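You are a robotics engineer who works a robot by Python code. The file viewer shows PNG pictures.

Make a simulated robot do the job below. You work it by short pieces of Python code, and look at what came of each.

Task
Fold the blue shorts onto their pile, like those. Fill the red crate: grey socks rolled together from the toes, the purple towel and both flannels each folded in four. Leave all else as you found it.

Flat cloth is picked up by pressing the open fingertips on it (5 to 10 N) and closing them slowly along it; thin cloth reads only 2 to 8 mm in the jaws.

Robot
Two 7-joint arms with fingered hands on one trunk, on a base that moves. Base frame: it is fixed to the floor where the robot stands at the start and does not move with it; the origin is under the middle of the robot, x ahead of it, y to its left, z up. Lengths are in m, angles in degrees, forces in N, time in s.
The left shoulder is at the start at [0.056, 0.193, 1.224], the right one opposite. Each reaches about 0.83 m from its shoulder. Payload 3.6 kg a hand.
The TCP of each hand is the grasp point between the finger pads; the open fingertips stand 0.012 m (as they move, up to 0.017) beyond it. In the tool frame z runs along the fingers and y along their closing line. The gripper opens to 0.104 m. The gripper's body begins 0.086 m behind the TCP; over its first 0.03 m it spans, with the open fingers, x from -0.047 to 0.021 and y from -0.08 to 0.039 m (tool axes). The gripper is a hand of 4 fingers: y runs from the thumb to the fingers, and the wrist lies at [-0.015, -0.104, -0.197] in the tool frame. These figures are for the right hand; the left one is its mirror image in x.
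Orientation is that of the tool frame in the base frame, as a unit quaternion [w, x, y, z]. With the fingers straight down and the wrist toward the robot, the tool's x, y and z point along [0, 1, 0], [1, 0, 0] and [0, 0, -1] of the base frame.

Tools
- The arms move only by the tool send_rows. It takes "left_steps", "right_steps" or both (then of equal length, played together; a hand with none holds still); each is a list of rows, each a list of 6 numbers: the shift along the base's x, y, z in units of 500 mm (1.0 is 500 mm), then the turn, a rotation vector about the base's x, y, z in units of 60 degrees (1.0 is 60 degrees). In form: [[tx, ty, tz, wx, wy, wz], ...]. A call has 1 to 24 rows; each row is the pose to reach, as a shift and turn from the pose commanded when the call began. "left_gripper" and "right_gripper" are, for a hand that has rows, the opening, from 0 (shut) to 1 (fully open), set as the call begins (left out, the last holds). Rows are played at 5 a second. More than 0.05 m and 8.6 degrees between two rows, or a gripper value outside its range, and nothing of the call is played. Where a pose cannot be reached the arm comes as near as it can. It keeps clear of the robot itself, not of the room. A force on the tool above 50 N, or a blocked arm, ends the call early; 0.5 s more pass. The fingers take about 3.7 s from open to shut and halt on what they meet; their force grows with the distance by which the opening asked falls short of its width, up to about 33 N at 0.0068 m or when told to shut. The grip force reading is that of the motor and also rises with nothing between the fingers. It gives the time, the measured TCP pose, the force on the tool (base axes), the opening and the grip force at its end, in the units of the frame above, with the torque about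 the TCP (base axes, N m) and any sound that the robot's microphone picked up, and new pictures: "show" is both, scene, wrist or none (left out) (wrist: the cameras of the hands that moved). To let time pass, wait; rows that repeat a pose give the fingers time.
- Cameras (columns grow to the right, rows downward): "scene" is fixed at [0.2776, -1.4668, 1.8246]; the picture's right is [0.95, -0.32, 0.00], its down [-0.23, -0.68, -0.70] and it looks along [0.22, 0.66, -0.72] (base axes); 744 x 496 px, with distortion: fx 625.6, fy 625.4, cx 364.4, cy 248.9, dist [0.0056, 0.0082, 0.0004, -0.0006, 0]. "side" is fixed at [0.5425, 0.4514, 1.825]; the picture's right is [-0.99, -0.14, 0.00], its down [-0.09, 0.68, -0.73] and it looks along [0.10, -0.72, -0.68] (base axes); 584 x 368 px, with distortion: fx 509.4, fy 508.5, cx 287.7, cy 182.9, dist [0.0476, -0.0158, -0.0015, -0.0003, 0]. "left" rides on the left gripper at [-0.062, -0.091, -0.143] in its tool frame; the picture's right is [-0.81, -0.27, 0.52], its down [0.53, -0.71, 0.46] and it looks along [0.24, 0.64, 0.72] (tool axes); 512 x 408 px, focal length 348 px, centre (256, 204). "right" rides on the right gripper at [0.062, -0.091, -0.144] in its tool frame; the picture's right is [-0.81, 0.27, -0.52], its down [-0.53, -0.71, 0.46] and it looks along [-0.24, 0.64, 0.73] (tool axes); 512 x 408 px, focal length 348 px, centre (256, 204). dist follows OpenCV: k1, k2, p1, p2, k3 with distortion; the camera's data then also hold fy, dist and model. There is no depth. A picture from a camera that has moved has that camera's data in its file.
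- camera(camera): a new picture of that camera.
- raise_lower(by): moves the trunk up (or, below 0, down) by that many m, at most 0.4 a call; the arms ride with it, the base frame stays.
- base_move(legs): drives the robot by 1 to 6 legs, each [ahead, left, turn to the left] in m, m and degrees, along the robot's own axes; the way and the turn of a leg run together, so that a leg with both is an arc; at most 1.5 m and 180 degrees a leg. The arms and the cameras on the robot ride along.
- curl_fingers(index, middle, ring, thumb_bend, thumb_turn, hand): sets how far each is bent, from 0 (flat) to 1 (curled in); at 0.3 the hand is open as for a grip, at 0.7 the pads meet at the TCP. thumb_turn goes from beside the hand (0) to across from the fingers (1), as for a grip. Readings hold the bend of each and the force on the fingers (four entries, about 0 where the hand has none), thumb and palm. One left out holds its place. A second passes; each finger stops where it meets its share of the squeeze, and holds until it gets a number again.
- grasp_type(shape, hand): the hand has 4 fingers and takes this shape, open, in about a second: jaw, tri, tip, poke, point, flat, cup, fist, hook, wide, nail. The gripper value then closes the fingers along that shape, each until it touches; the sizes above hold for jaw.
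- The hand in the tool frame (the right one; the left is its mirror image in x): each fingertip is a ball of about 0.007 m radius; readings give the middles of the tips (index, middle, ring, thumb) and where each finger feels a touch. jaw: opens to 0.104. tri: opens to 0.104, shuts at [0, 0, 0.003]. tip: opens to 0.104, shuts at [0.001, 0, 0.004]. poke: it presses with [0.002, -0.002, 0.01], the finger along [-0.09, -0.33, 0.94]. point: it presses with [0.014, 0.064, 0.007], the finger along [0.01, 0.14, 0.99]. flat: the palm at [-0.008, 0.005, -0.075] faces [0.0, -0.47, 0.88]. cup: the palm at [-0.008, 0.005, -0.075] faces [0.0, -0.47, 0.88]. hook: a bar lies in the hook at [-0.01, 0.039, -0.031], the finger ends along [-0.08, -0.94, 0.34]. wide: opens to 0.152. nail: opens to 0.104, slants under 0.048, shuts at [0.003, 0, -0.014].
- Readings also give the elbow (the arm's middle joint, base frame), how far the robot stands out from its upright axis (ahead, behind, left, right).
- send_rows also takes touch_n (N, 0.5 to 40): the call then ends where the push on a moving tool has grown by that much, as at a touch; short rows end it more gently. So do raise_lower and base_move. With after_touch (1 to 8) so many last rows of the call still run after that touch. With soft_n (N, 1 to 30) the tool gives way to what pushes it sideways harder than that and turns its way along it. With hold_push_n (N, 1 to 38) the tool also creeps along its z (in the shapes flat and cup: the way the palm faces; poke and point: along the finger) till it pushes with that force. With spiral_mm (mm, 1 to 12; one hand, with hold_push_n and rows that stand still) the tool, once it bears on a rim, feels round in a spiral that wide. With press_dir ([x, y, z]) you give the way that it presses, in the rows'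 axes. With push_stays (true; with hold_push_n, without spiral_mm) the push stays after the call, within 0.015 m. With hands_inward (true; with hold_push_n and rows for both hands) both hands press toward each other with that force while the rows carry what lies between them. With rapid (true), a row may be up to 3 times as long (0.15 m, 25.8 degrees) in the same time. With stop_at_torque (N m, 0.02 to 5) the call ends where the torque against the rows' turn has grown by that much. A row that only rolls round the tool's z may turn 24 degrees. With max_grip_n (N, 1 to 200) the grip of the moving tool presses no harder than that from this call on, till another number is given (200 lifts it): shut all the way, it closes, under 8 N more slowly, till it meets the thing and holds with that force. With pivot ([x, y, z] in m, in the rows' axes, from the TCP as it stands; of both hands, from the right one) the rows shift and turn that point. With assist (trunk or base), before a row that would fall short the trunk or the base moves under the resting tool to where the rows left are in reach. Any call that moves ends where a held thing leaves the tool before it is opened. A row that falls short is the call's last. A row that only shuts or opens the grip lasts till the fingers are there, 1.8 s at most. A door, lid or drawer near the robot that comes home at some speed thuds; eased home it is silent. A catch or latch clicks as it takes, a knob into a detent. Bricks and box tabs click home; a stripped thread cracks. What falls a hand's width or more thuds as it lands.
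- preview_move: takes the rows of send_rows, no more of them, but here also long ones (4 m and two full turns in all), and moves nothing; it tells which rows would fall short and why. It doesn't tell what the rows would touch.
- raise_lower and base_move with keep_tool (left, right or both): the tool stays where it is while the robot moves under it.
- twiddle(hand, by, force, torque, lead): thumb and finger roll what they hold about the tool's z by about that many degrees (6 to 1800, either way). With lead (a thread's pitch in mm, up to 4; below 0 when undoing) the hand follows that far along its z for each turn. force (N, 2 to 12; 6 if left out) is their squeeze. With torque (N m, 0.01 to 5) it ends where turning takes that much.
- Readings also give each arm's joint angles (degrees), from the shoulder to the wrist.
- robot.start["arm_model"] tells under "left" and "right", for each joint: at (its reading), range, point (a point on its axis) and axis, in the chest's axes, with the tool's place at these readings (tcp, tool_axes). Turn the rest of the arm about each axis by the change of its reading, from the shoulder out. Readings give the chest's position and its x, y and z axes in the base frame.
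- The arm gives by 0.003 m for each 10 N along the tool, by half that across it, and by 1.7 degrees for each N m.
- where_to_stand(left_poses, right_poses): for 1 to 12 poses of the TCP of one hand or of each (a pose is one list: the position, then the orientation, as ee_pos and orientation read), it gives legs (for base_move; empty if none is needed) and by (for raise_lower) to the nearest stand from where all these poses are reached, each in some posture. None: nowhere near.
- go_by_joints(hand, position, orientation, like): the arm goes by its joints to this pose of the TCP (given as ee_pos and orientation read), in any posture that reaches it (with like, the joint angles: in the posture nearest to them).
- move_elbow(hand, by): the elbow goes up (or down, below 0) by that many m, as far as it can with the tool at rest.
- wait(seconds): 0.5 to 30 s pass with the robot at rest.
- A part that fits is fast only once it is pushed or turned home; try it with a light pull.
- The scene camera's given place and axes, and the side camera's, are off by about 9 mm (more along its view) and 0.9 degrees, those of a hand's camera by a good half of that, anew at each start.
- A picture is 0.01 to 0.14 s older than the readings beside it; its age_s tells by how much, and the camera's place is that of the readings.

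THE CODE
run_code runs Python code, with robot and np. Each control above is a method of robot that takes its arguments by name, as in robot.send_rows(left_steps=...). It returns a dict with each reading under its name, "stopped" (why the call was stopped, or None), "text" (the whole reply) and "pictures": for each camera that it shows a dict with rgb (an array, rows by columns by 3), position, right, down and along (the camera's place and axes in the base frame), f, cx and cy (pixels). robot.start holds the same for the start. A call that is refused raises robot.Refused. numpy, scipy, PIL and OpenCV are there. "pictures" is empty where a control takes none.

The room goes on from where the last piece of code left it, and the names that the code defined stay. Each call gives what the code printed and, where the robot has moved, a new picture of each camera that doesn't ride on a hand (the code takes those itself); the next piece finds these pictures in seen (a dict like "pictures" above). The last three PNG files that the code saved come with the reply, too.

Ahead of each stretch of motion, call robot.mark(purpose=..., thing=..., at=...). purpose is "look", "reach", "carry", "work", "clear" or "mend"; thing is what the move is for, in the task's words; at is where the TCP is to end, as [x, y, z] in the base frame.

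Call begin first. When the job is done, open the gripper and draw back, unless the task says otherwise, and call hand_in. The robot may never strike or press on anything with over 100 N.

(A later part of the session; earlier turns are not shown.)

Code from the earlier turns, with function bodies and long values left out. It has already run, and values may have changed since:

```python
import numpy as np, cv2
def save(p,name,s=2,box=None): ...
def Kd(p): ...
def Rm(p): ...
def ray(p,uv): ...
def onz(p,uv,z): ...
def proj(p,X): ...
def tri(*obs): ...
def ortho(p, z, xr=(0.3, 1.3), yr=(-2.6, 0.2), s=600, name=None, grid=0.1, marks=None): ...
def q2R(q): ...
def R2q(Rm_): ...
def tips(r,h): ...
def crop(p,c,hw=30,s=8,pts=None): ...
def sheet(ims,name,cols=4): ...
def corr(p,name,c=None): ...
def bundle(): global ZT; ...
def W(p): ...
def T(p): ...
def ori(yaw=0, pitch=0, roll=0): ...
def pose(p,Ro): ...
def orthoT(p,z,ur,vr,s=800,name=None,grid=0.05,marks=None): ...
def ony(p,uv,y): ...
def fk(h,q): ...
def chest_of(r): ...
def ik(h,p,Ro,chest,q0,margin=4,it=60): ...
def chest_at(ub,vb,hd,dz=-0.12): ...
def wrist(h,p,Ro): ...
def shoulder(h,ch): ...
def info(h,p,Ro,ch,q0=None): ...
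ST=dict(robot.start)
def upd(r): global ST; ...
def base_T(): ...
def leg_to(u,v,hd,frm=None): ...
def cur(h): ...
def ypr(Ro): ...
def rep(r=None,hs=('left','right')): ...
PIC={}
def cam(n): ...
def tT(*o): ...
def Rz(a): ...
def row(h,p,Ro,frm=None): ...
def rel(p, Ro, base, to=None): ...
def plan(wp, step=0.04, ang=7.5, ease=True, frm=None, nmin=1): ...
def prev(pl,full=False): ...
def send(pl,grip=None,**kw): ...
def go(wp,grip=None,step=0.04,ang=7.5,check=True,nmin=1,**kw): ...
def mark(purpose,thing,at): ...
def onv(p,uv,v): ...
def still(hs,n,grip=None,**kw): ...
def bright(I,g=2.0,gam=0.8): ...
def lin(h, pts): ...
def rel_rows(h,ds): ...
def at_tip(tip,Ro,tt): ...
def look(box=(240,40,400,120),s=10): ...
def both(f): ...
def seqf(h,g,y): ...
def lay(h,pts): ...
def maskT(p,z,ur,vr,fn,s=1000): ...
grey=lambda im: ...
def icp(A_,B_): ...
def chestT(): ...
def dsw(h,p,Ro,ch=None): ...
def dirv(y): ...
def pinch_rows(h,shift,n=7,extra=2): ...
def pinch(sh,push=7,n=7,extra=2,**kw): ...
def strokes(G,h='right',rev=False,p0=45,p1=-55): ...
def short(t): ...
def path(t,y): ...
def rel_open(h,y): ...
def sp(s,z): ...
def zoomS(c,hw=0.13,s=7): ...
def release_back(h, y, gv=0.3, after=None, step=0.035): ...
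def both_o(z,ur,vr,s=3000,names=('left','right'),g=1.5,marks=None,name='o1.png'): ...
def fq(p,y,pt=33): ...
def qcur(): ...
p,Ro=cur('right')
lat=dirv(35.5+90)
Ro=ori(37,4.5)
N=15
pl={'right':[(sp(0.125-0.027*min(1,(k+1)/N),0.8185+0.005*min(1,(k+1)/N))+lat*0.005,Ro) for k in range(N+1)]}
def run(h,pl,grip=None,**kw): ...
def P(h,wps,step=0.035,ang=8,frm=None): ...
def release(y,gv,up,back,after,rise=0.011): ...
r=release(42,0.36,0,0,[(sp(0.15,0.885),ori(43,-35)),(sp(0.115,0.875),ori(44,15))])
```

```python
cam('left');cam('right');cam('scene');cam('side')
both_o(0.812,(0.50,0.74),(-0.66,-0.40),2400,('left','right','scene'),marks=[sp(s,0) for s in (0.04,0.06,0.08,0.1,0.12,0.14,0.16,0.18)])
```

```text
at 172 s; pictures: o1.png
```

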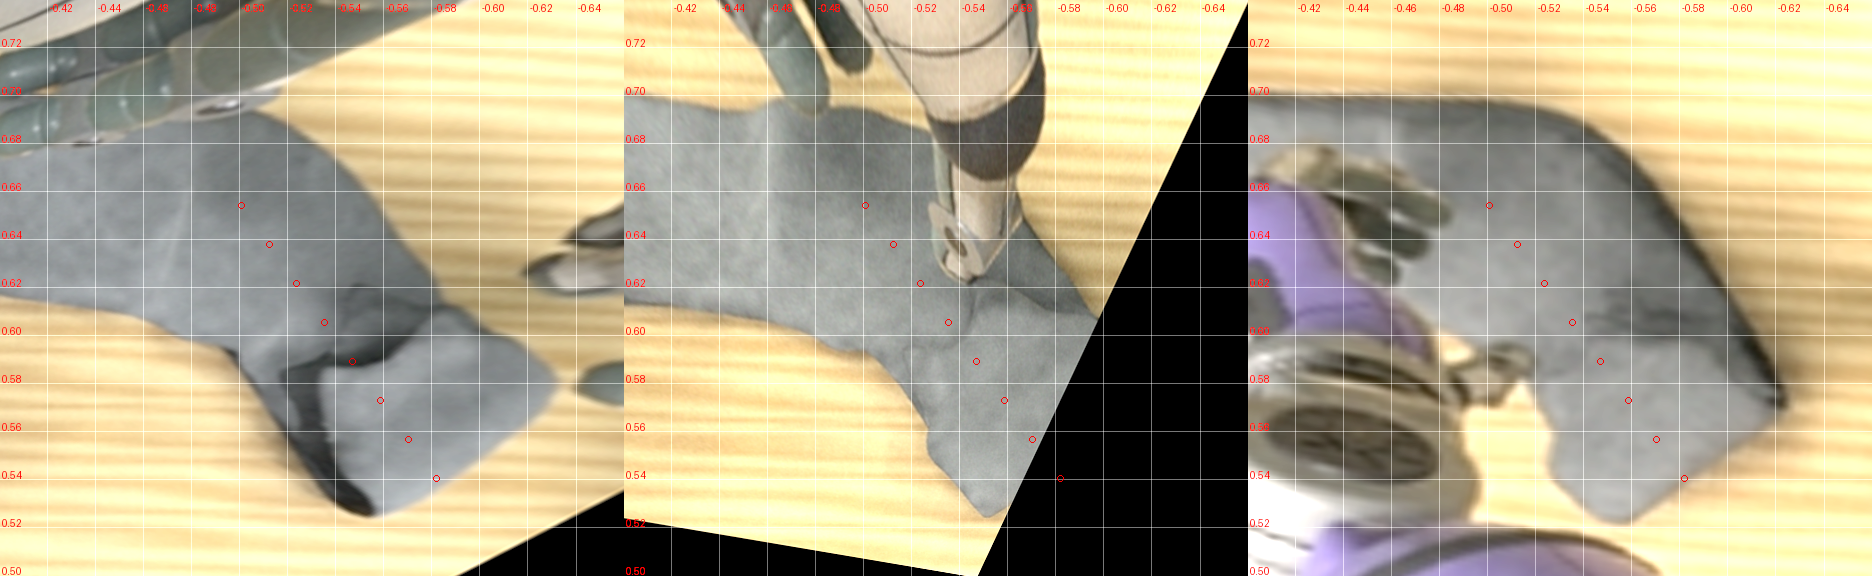

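```python
def grab(c,y,pt,z0,z1,n=7,g=0.0,extra=2,shift=0.0):
    Ro=ori(y,pt); d=dirv(y)
    return run('right',[(np.r_[c[:2],z0+(z1-z0)*min(1,(k+1)/n)]+d*shift*min(1,(k+1)/n),Ro) for k in range(n+extra)],g)
def flip(c,y0,y1,Lr,z0,z1,p0,p1,h=None):
    ym=(y0+y1)/2; d=dirv(ym); w=[]; h=h or Lr
    for k,a in enumerate((40,90,140,180)):
        f=(k+1)/4; x=Lr*(1-np.cos(np.radians(a))); z=z0+(z1-z0)*f+h*np.sin(np.radians(a))*0.9
        w.append((np.r_[(c+d*x)[:2],z],ori(y0+(y1-y0)*f,p0+(p1-p0)*f)))
    return run('right',P('right',w,0.014,7))
c=sp(0.047,0)-lat*0.002
mark('work','grey socks',c+dirv(48)*0.09+[0,0,0.835])
r=run('right',P('right',[(c+[0,0,0.85],ori(37,20)),(c+[0,0,0.8215],ori(35.5,20))],0.03))
r=grab(c,35.5,20,0.8215,0.8175)
save(cam('right'),'right.png',2); save(cam('left'),'a.png',4,(160,0,400,200))
r=flip(c,35.5,60,0.046,0.8175,0.834,20,-42,h=0.04)
save(cam('left'),'left.png',4,(160,0,400,200)); zoomS(sp(0.13,0.82),0.1)
```

```text
right p [ 0.5471 -0.5795  0.8214] ypr [35.7 20.1  0.1] F [-0.9, -0.4, 3.2] w 0.0349 gf 0.1 ff [0.1, 0.1, 0.0, 0.0, 2.8, 0.0] q [81, 70, -85, 130, 27, -21, 37] elb [ 0.22 -0.88  1.06]
base [  0.173  -0.371 -14.85 ] t 173.3 
right p [ 0.5482 -0.579   0.818 ] ypr [35.7 20.1  0.1] F [0.5, 0.3, 3.0] w 0.0 gf 32.8 ff [0.0, 0.0, 0.0, 0.0, 0.1, 0.0] q [80, 70, -85, 130, 26, -21, 38] elb [ 0.22 -0.88  1.06]
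base [  0.173  -0.371 -14.85 ] t 175.7 
right p [ 0.6089 -0.5112  0.8332] ypr [ 60.2 -42.   -0.3] F [-0.7, 0.3, 0.5] w 0.0 gf 33.0 ff [0.0, 0.0, 0.1, 0.1, 0.0, 0.1] q [118, 13, -104, 87, 88, -80, 0] elb [ 0.48 -0.7   1.12]
base [  0.173  -0.371 -14.85 ] t 179.1
at 180 s; pictures: scene, side, a.png, left.png, zoom.png
```

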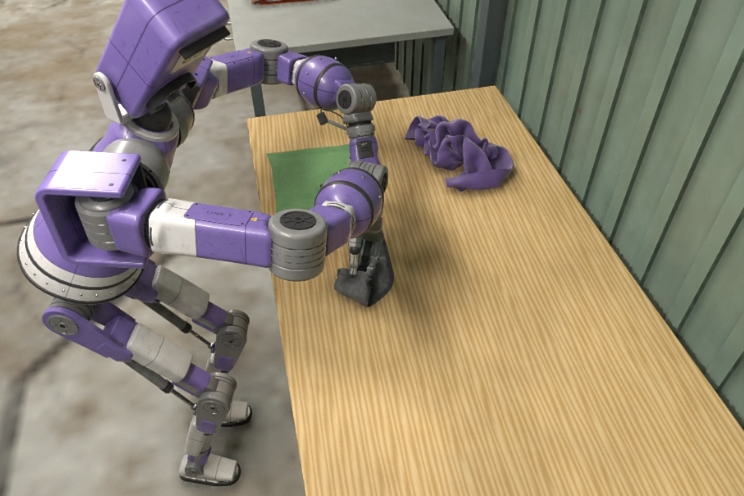

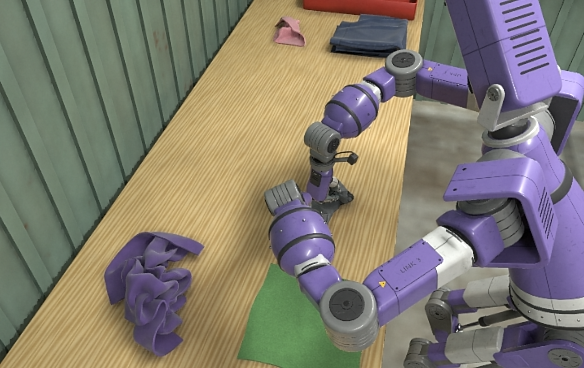

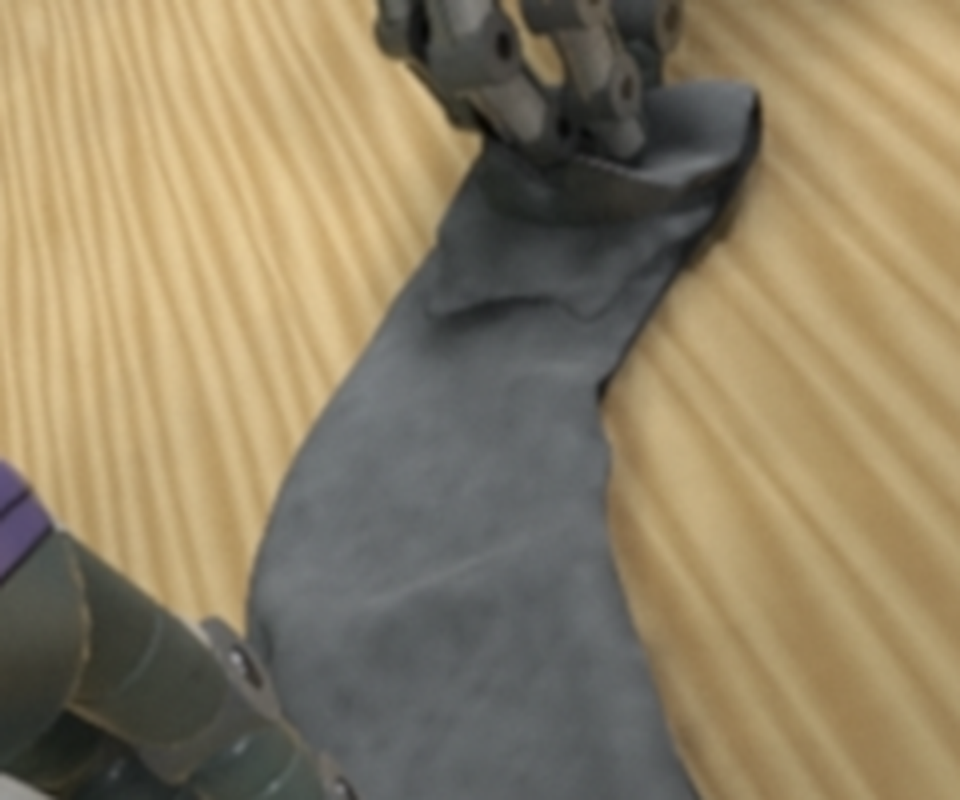

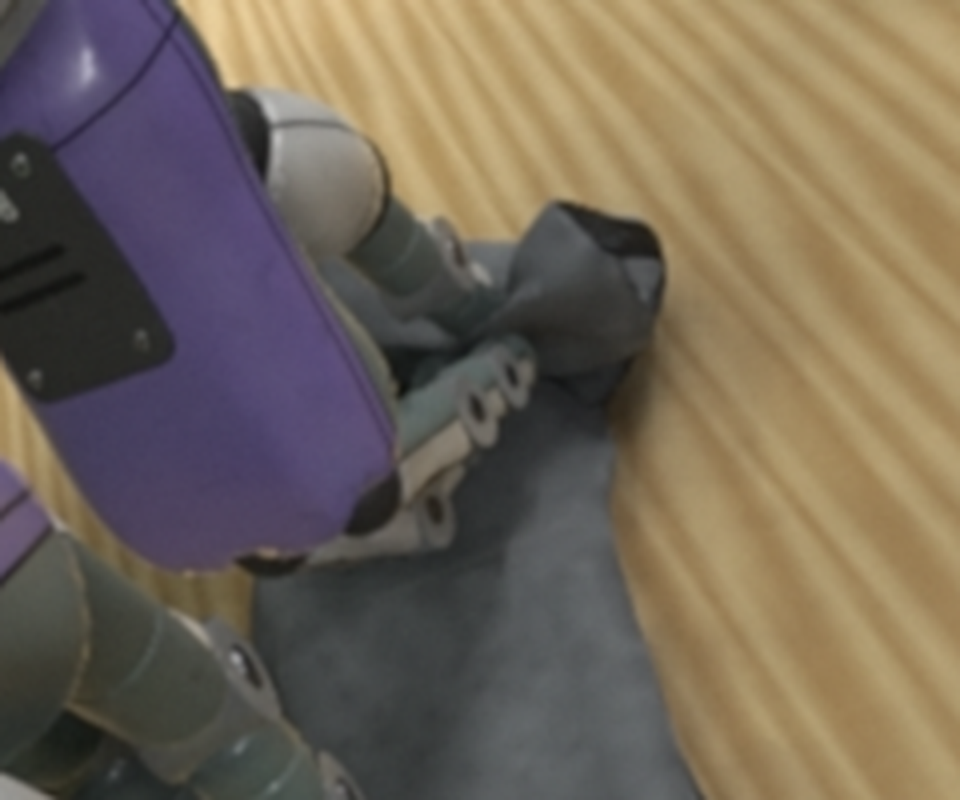

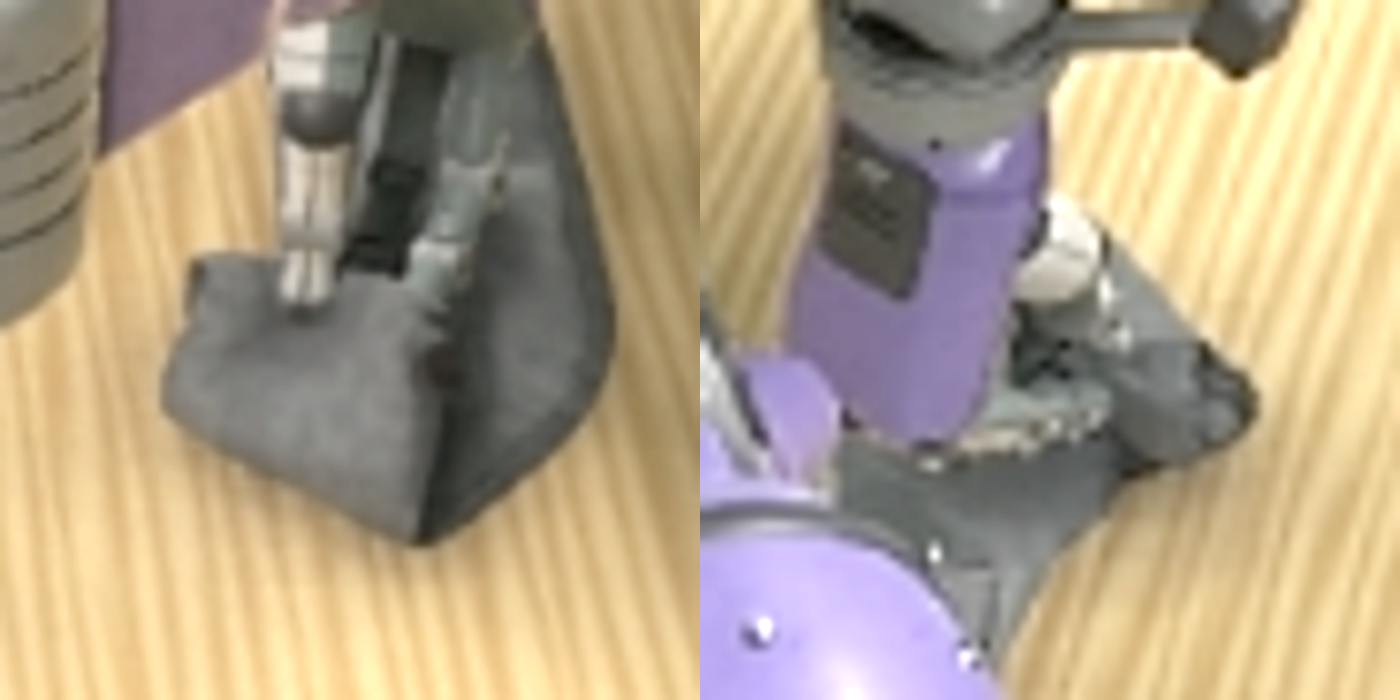

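```python
print(cur('right'), cur('left'), base_T())
```

```text
(array([ 0.6089, -0.5112,  0.8332]), array([[-0.868 ,  0.3724, -0.3286],
       [ 0.4966,  0.6429, -0.5832],
       [-0.0059, -0.6694, -0.7429]])) (array([ 0.664 , -0.3246,  0.8826]), array([[ 0.9998,  0.0193, -0.0017],
       [ 0.0193, -0.9998, -0.0041],
       [-0.0018,  0.0041, -1.    ]])) (np.float64(0.1726865877472268), np.float64(-0.37143746770111835), np.float64(-14.85))
at 180 s; pictures: none, as the robot has not moved
```

```python
save(cam('left'),'left.png',2); save(cam('right'),'right.png',2)
zoomS(np.array([0.62,-0.48,0.82]),0.2)
print(T(np.array(tips(ST,'right'))) )
```

```text
[[ 0.6033 -0.5068  0.827 ]
 [ 0.6174 -0.5155  0.8273]
 [ 0.6329 -0.5254  0.8335]
 [ 0.6034 -0.5195  0.8389]]
at 181 s; pictures: left.png, right.png, zoom.png
```

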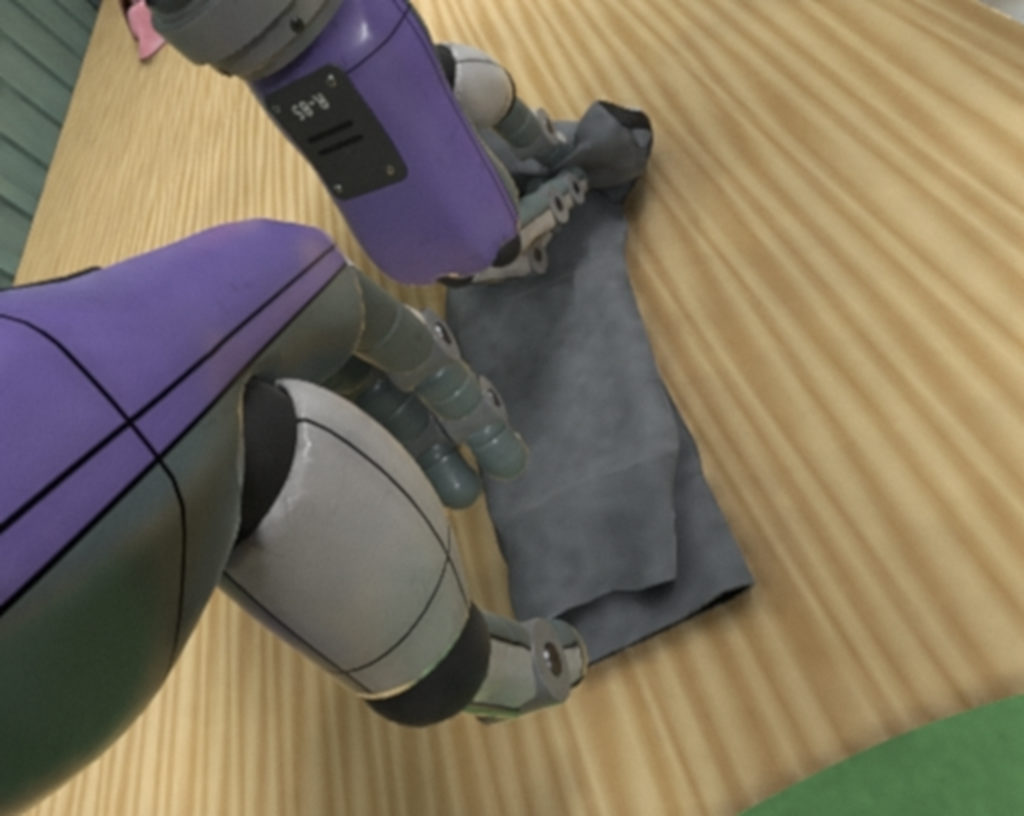

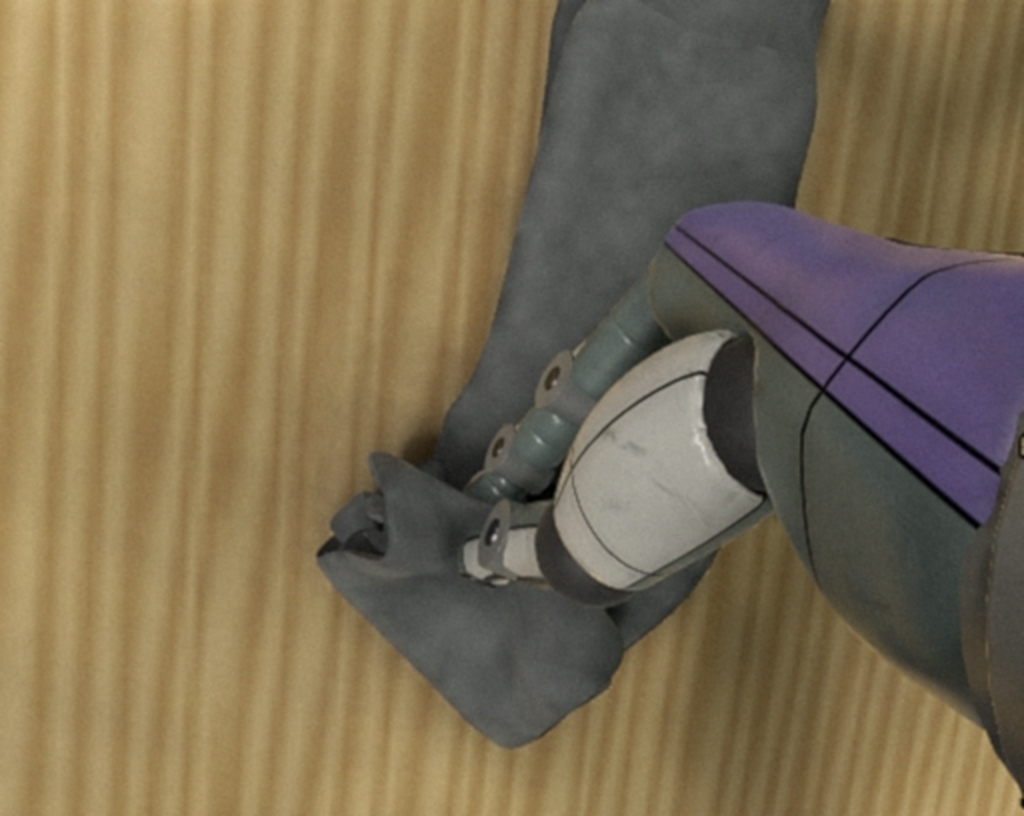

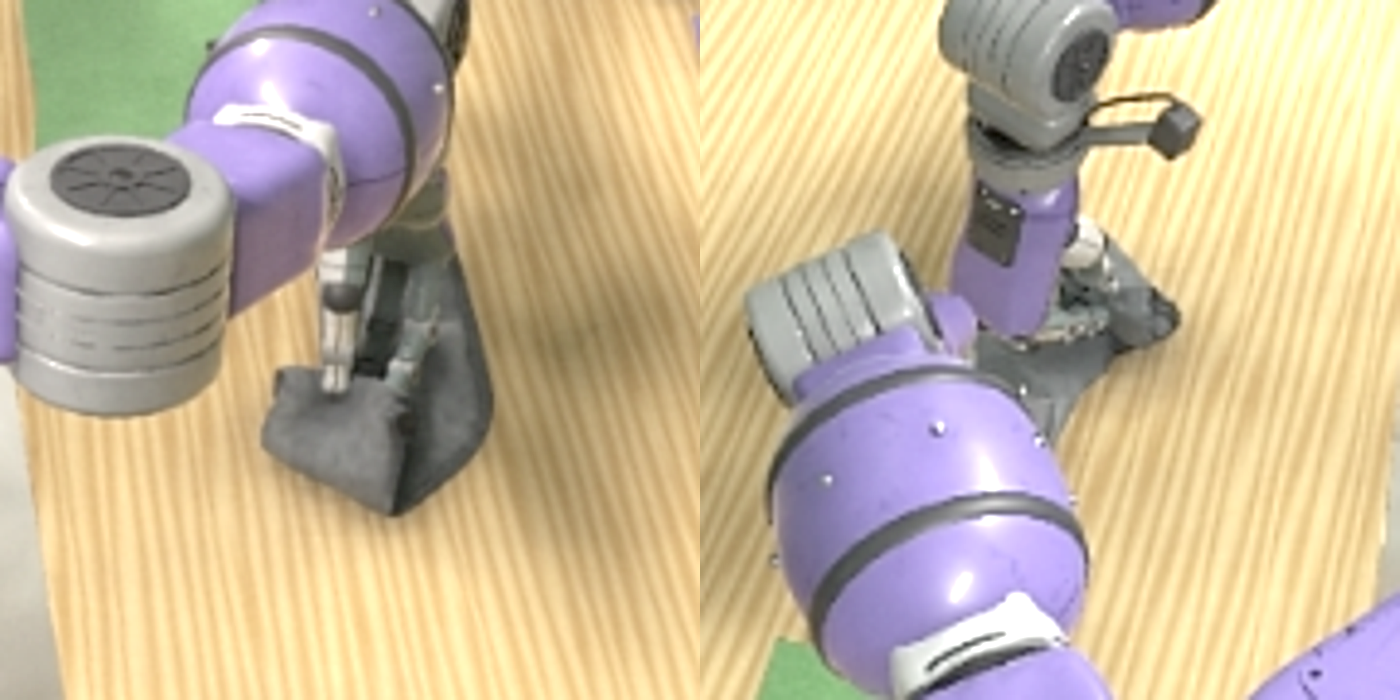

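```python
mark('reach','grey socks',[0.59,-0.555,0.88])
p,Ro=cur('right'); d=dirv(60)
after=[(p+d*0.04+[0,0,0.04],ori(58,-28)),(np.array([0.605,-0.53,0.89]),ori(52,0)),(np.array([0.59,-0.555,0.882]),ori(48,18))]
r=release(60,0.36,0,0,after,rise=0.011)
save(cam('left'),'left.png',2); save(cam('right'),'right.png',2)
zoomS(np.array([0.62,-0.51,0.82]),0.15)
```

```text
right p [ 0.5904 -0.5545  0.8822] ypr [47.9 17.8  0.2] F [-0.7, 0.1, 0.0] w 0.0384 gf 0.1 ff [0.0, 0.1, 0.0, 0.0, 0.0, 0.0] q [102, 63, -90, 123, 75, -26, -1] elb [ 0.28 -0.87  1.09]
base [  0.173  -0.371 -14.85 ] t 184.7
at 185 s; pictures: scene, side, left.png, right.png, zoom.png
```

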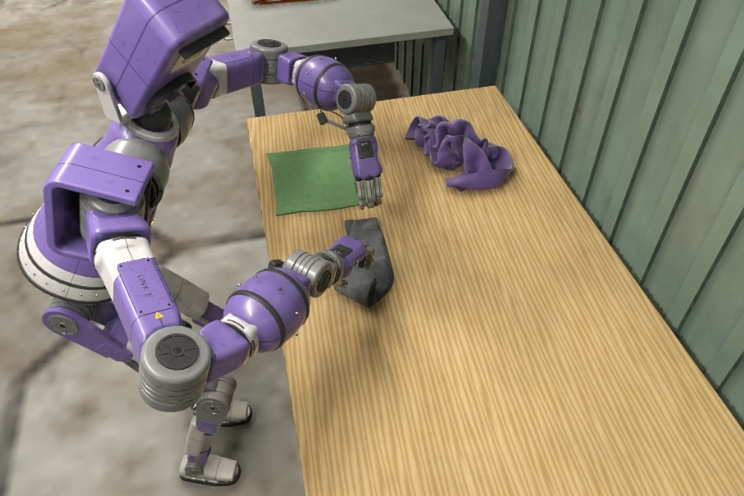

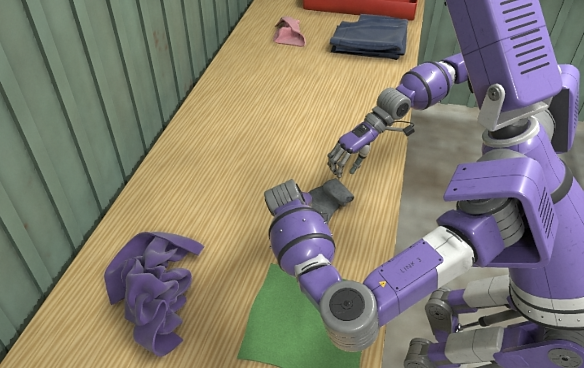

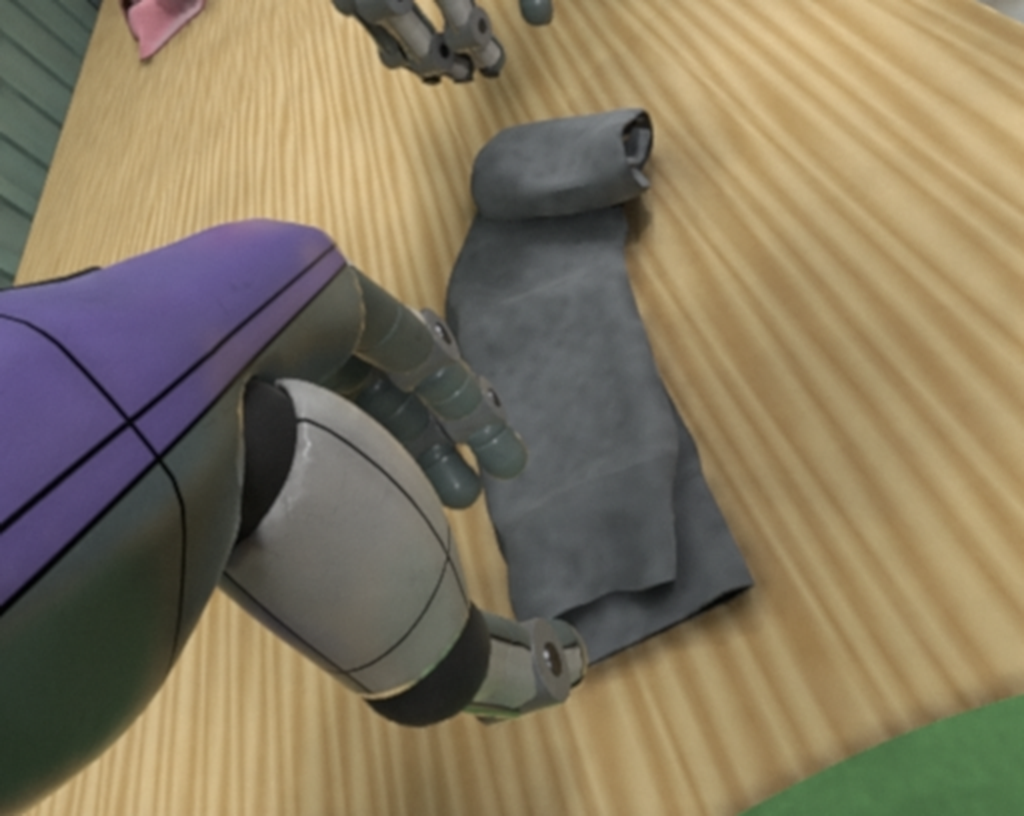

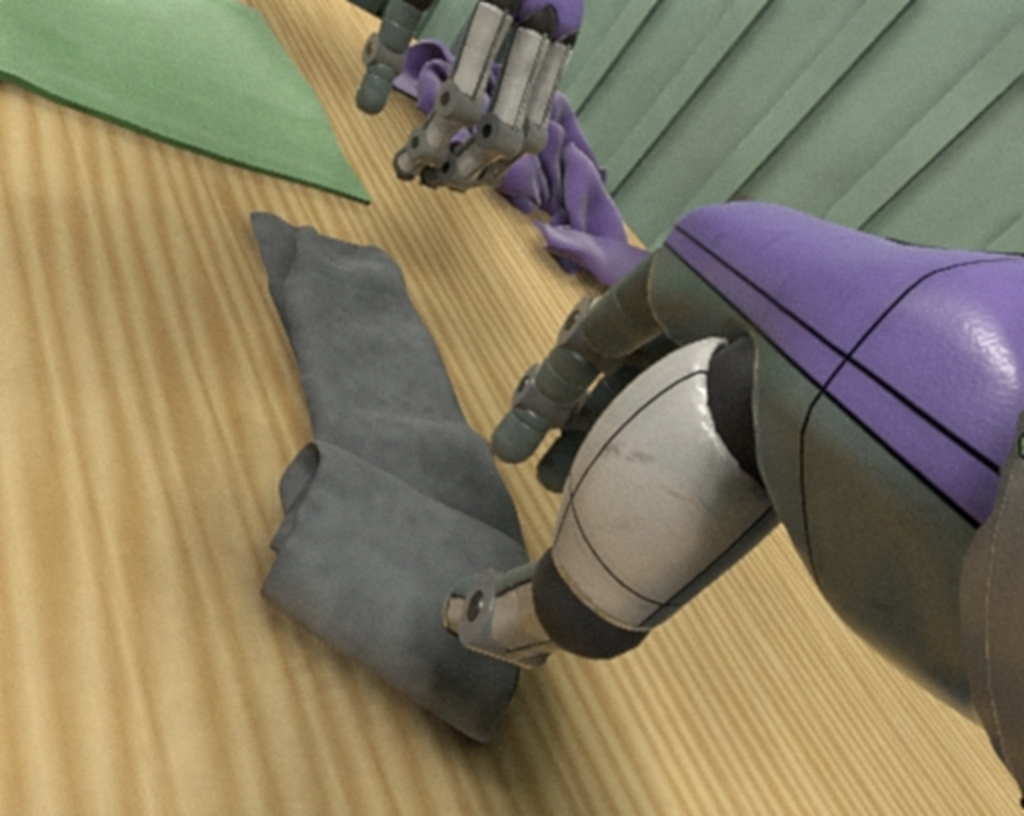

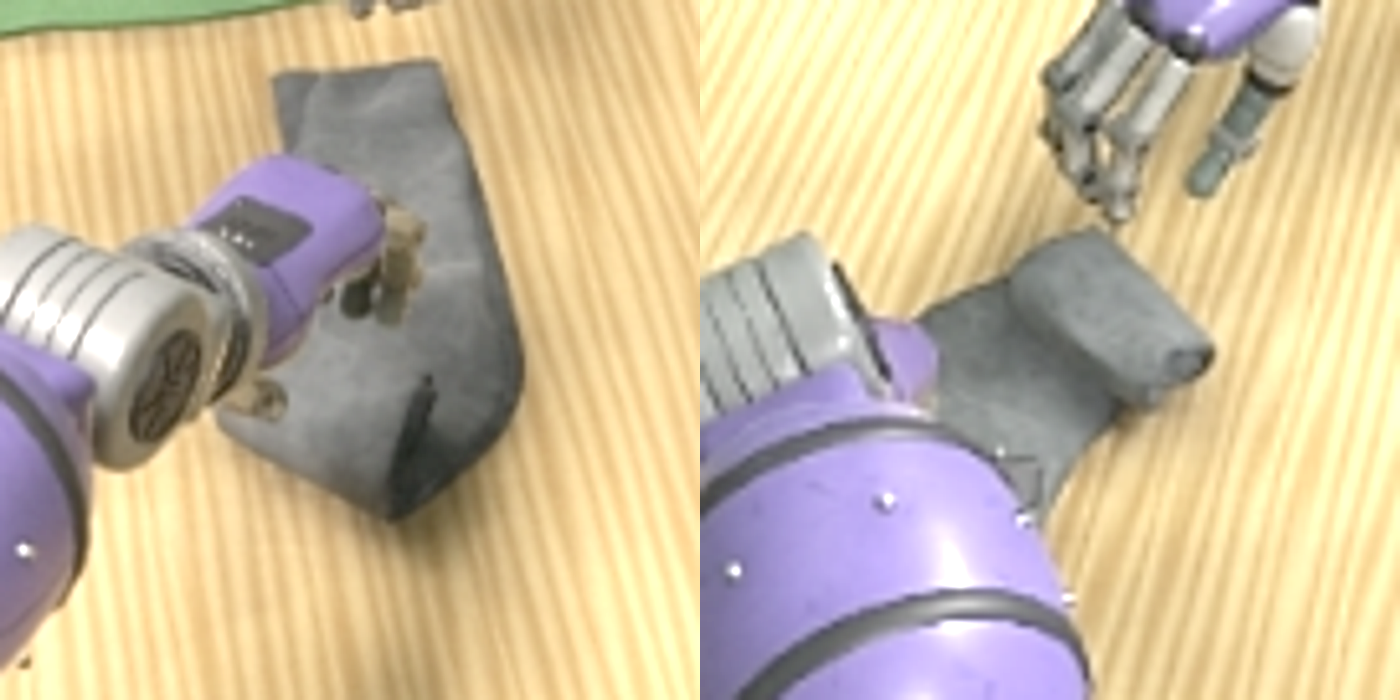

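```python
both_o(0.82,(0.50,0.74),(-0.64,-0.28),s=2200,names=('left','right'),g=1.5)
sheet([bright(orthoT(PIC[n],0.82,(0.50,0.74),(-0.64,-0.28),2200,grid=0.02),1.4) for n in ('scene','side')],'o2.png',2)
L_,R_=PIC['left'],PIC['right']
print('rear inner top',tT((L_,(645/2,112/2)),(R_,(265/2,592/2))))
print('front inner',tT((L_,(645/2,190/2)),(R_,(318/2,445/2))))
```

```text
rear inner top (array([ 0.5577, -0.5313,  0.818 ]), [[0.9, -0.1], [1.5, 0.0]])
front inner (array([ 0.5841, -0.4815,  0.8245]), [[-6.1, 0.3], [-7.7, -0.5]])
at 185 s; pictures: o1.png, o2.png
```

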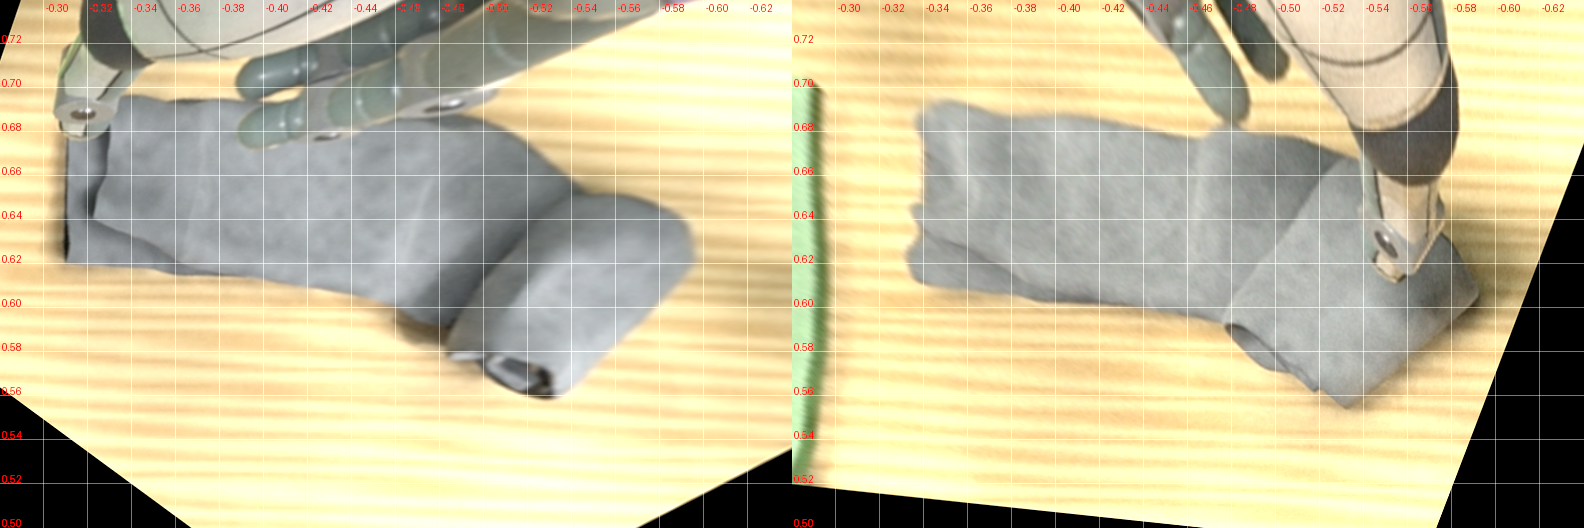

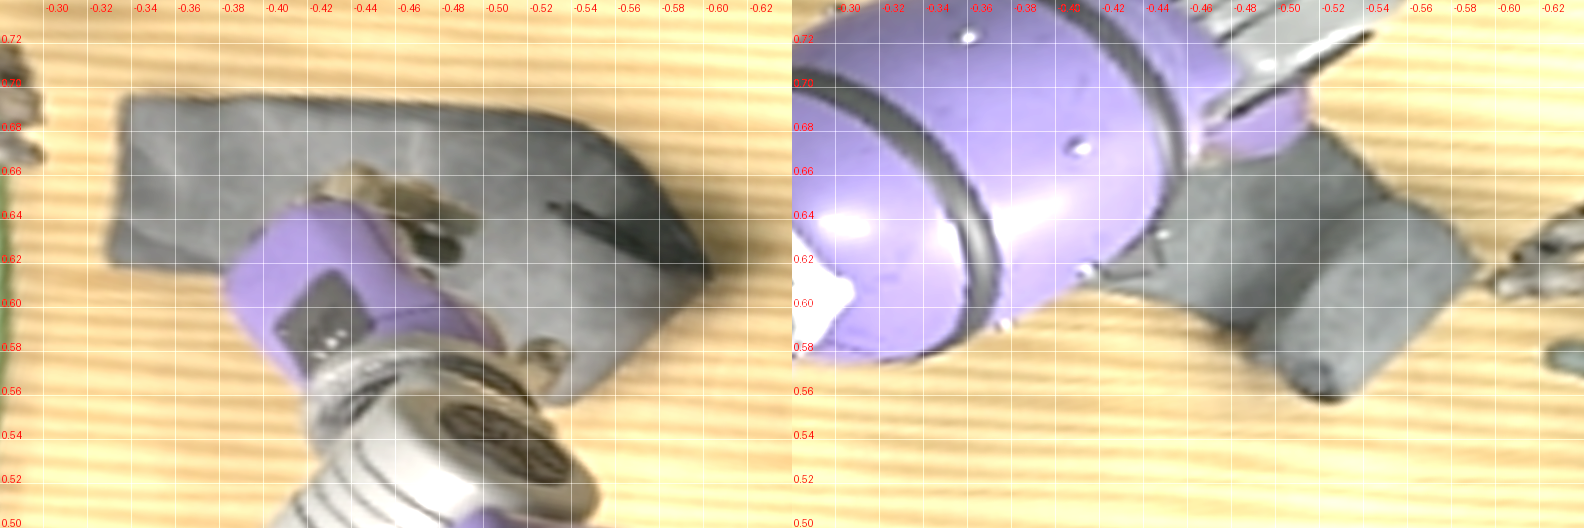

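```python
c=np.array([0.585,-0.5635,0])+dirv(41)*0.010+np.array([-np.sin(np.radians(41)),np.cos(np.radians(41)),0])*0.007
print(c)
mark('reach','grey socks',[c[0],c[1],0.8215])
pr=plan({'right':[(np.r_[c[:2]-dirv(43)[:2]*0.003,0.848],ori(44,20)),(np.r_[c[:2],0.8225],ori(43,20))],'left':[(np.array([0.66,-0.19,0.915]),ori(-89,0)),(np.array([0.66,-0.10,0.925]),ori(-89,5))]},0.04,7.5)
print(prev(pr)); 
r=send(pr); rep(r)
save(cam('right'),'right.png',2); save(cam('left'),'left.png',2); zoomS(np.array([0.60,-0.54,0.82]),0.12)
```

```text
[ 0.588  -0.5517  0.    ]
every row is in reach
left p [ 0.6602 -0.1     0.9252] ypr [-88.8   4.8   0.2] F [0.1, 0.2, 0.1] w 0.043 gf 0.0 ff [0.0, 0.0, 0.0, 0.0, 0.0, 0.0] q [80, 92, -56, 97, 131, -70, -78] elb [0.39 0.09 1.15]
right p [ 0.588  -0.5523  0.8223] ypr [43.1 20.2  0.2] F [-0.5, 0.2, 0.8] w 0.0384 gf 0.1 ff [0.0, 0.0, 0.0, 0.1, 0.0, 0.0] q [87, 61, -87, 121, 52, -20, 13] elb [ 0.27 -0.86  1.05]
base [  0.173  -0.371 -14.85 ] t 186.7
at 187 s; pictures: scene, side, right.png, left.png, zoom.png
```

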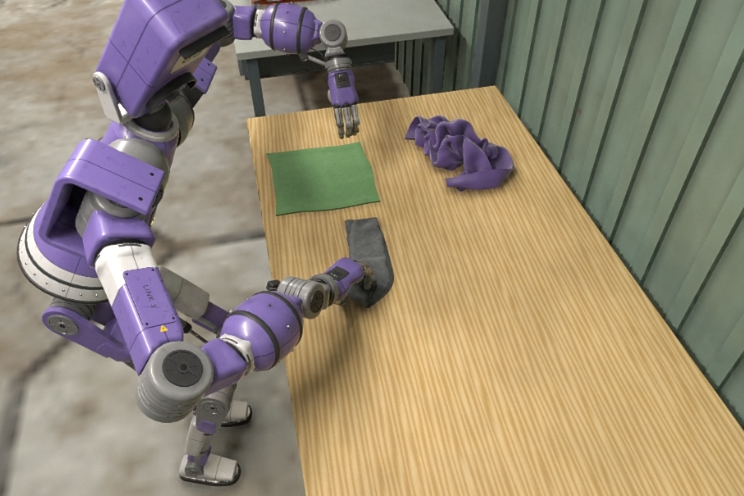

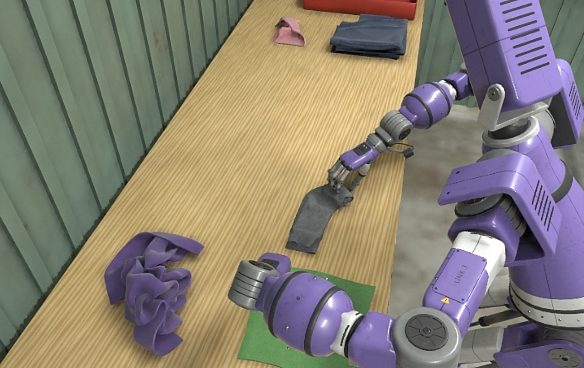

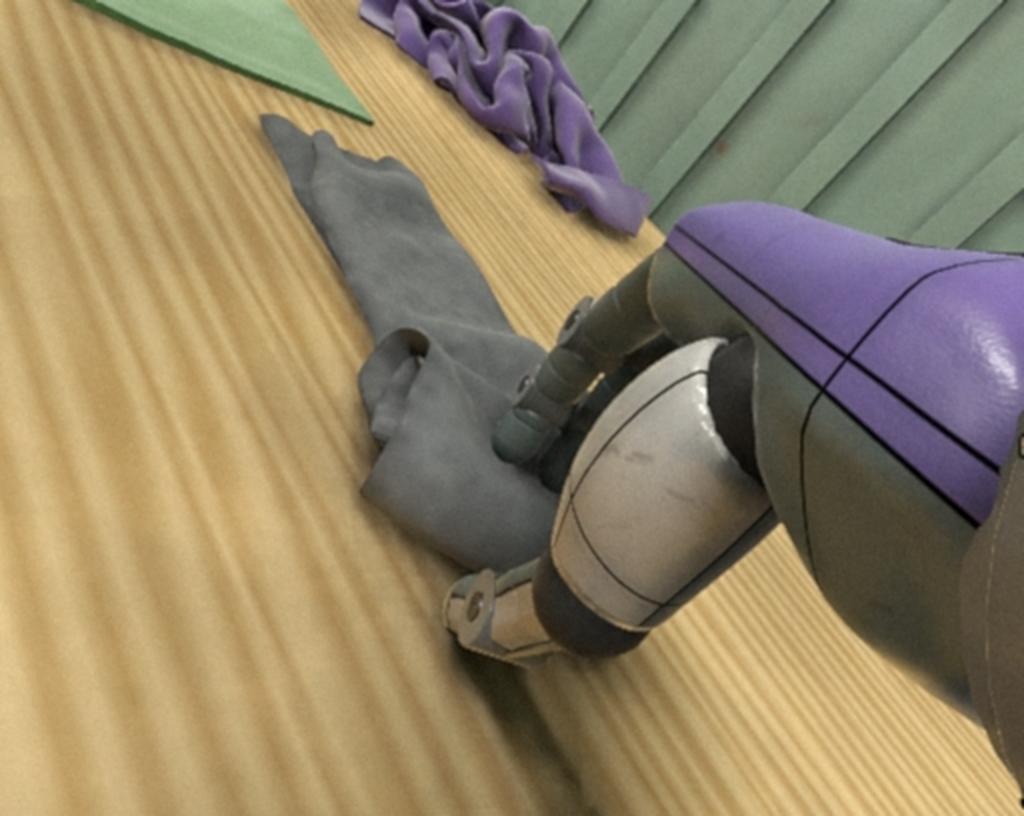

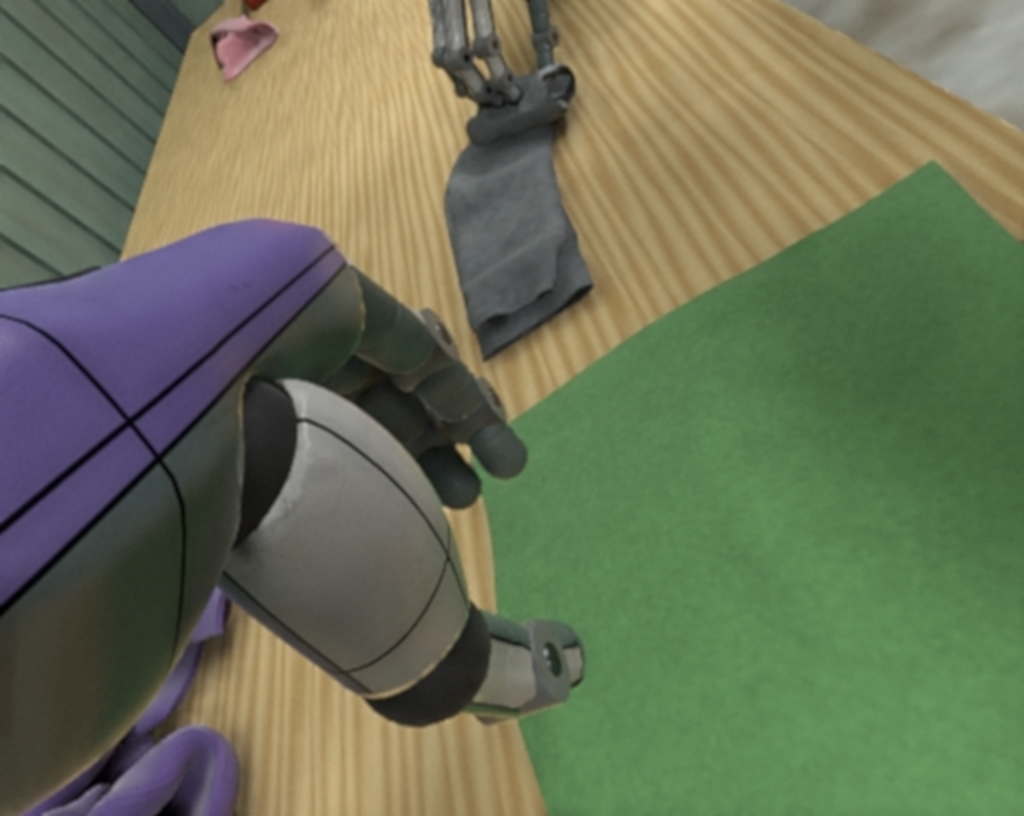

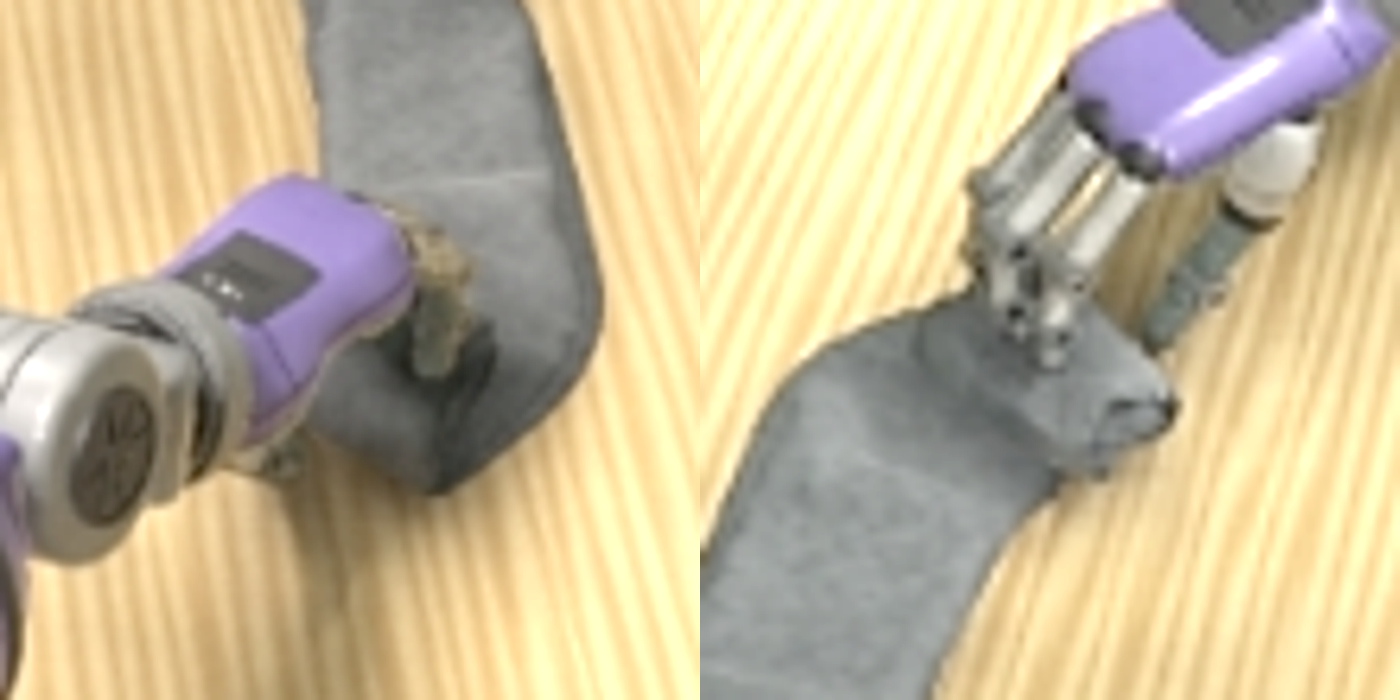

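```python
mark('work','grey socks',[0.641,-0.445,0.837])
r=grab(c,43,20,0.8215,0.8175)
if ST['right_grip_width']<0.03:
    r=flip(c,43,85,0.0595,0.8175,0.837,20,-42,h=0.05)
save(cam('right'),'right.png',2); save(cam('left'),'left.png',2); zoomS(np.array([0.63,-0.46,0.82]),0.14)
```

```text
right p [ 0.5881 -0.5508  0.8206] ypr [43.3 20.1 -0.2] F [-0.1, 1.8, 6.6] w 0.0 gf 33.1 ff [0.0, 0.0, 0.1, 0.0, 0.0, 0.0] q [86, 61, -86, 121, 51, -20, 13] elb [ 0.27 -0.86  1.05]
base [  0.173  -0.371 -14.85 ] t 189.0 
right p [ 0.6398 -0.445   0.8341] ypr [ 84.5 -42.5  -0.1] F [-1.0, 0.4, 0.4] w 0.0 gf 33.4 ff [0.0, 0.1, 0.0, 0.0, 0.1, 0.1] q [118, -1, -105, 76, 89, -80, -22] elb [ 0.5  -0.62  1.12]
base [  0.173  -0.371 -14.85 ] t 192.3
at 193 s; pictures: scene, side, right.png, left.png, zoom.png
```

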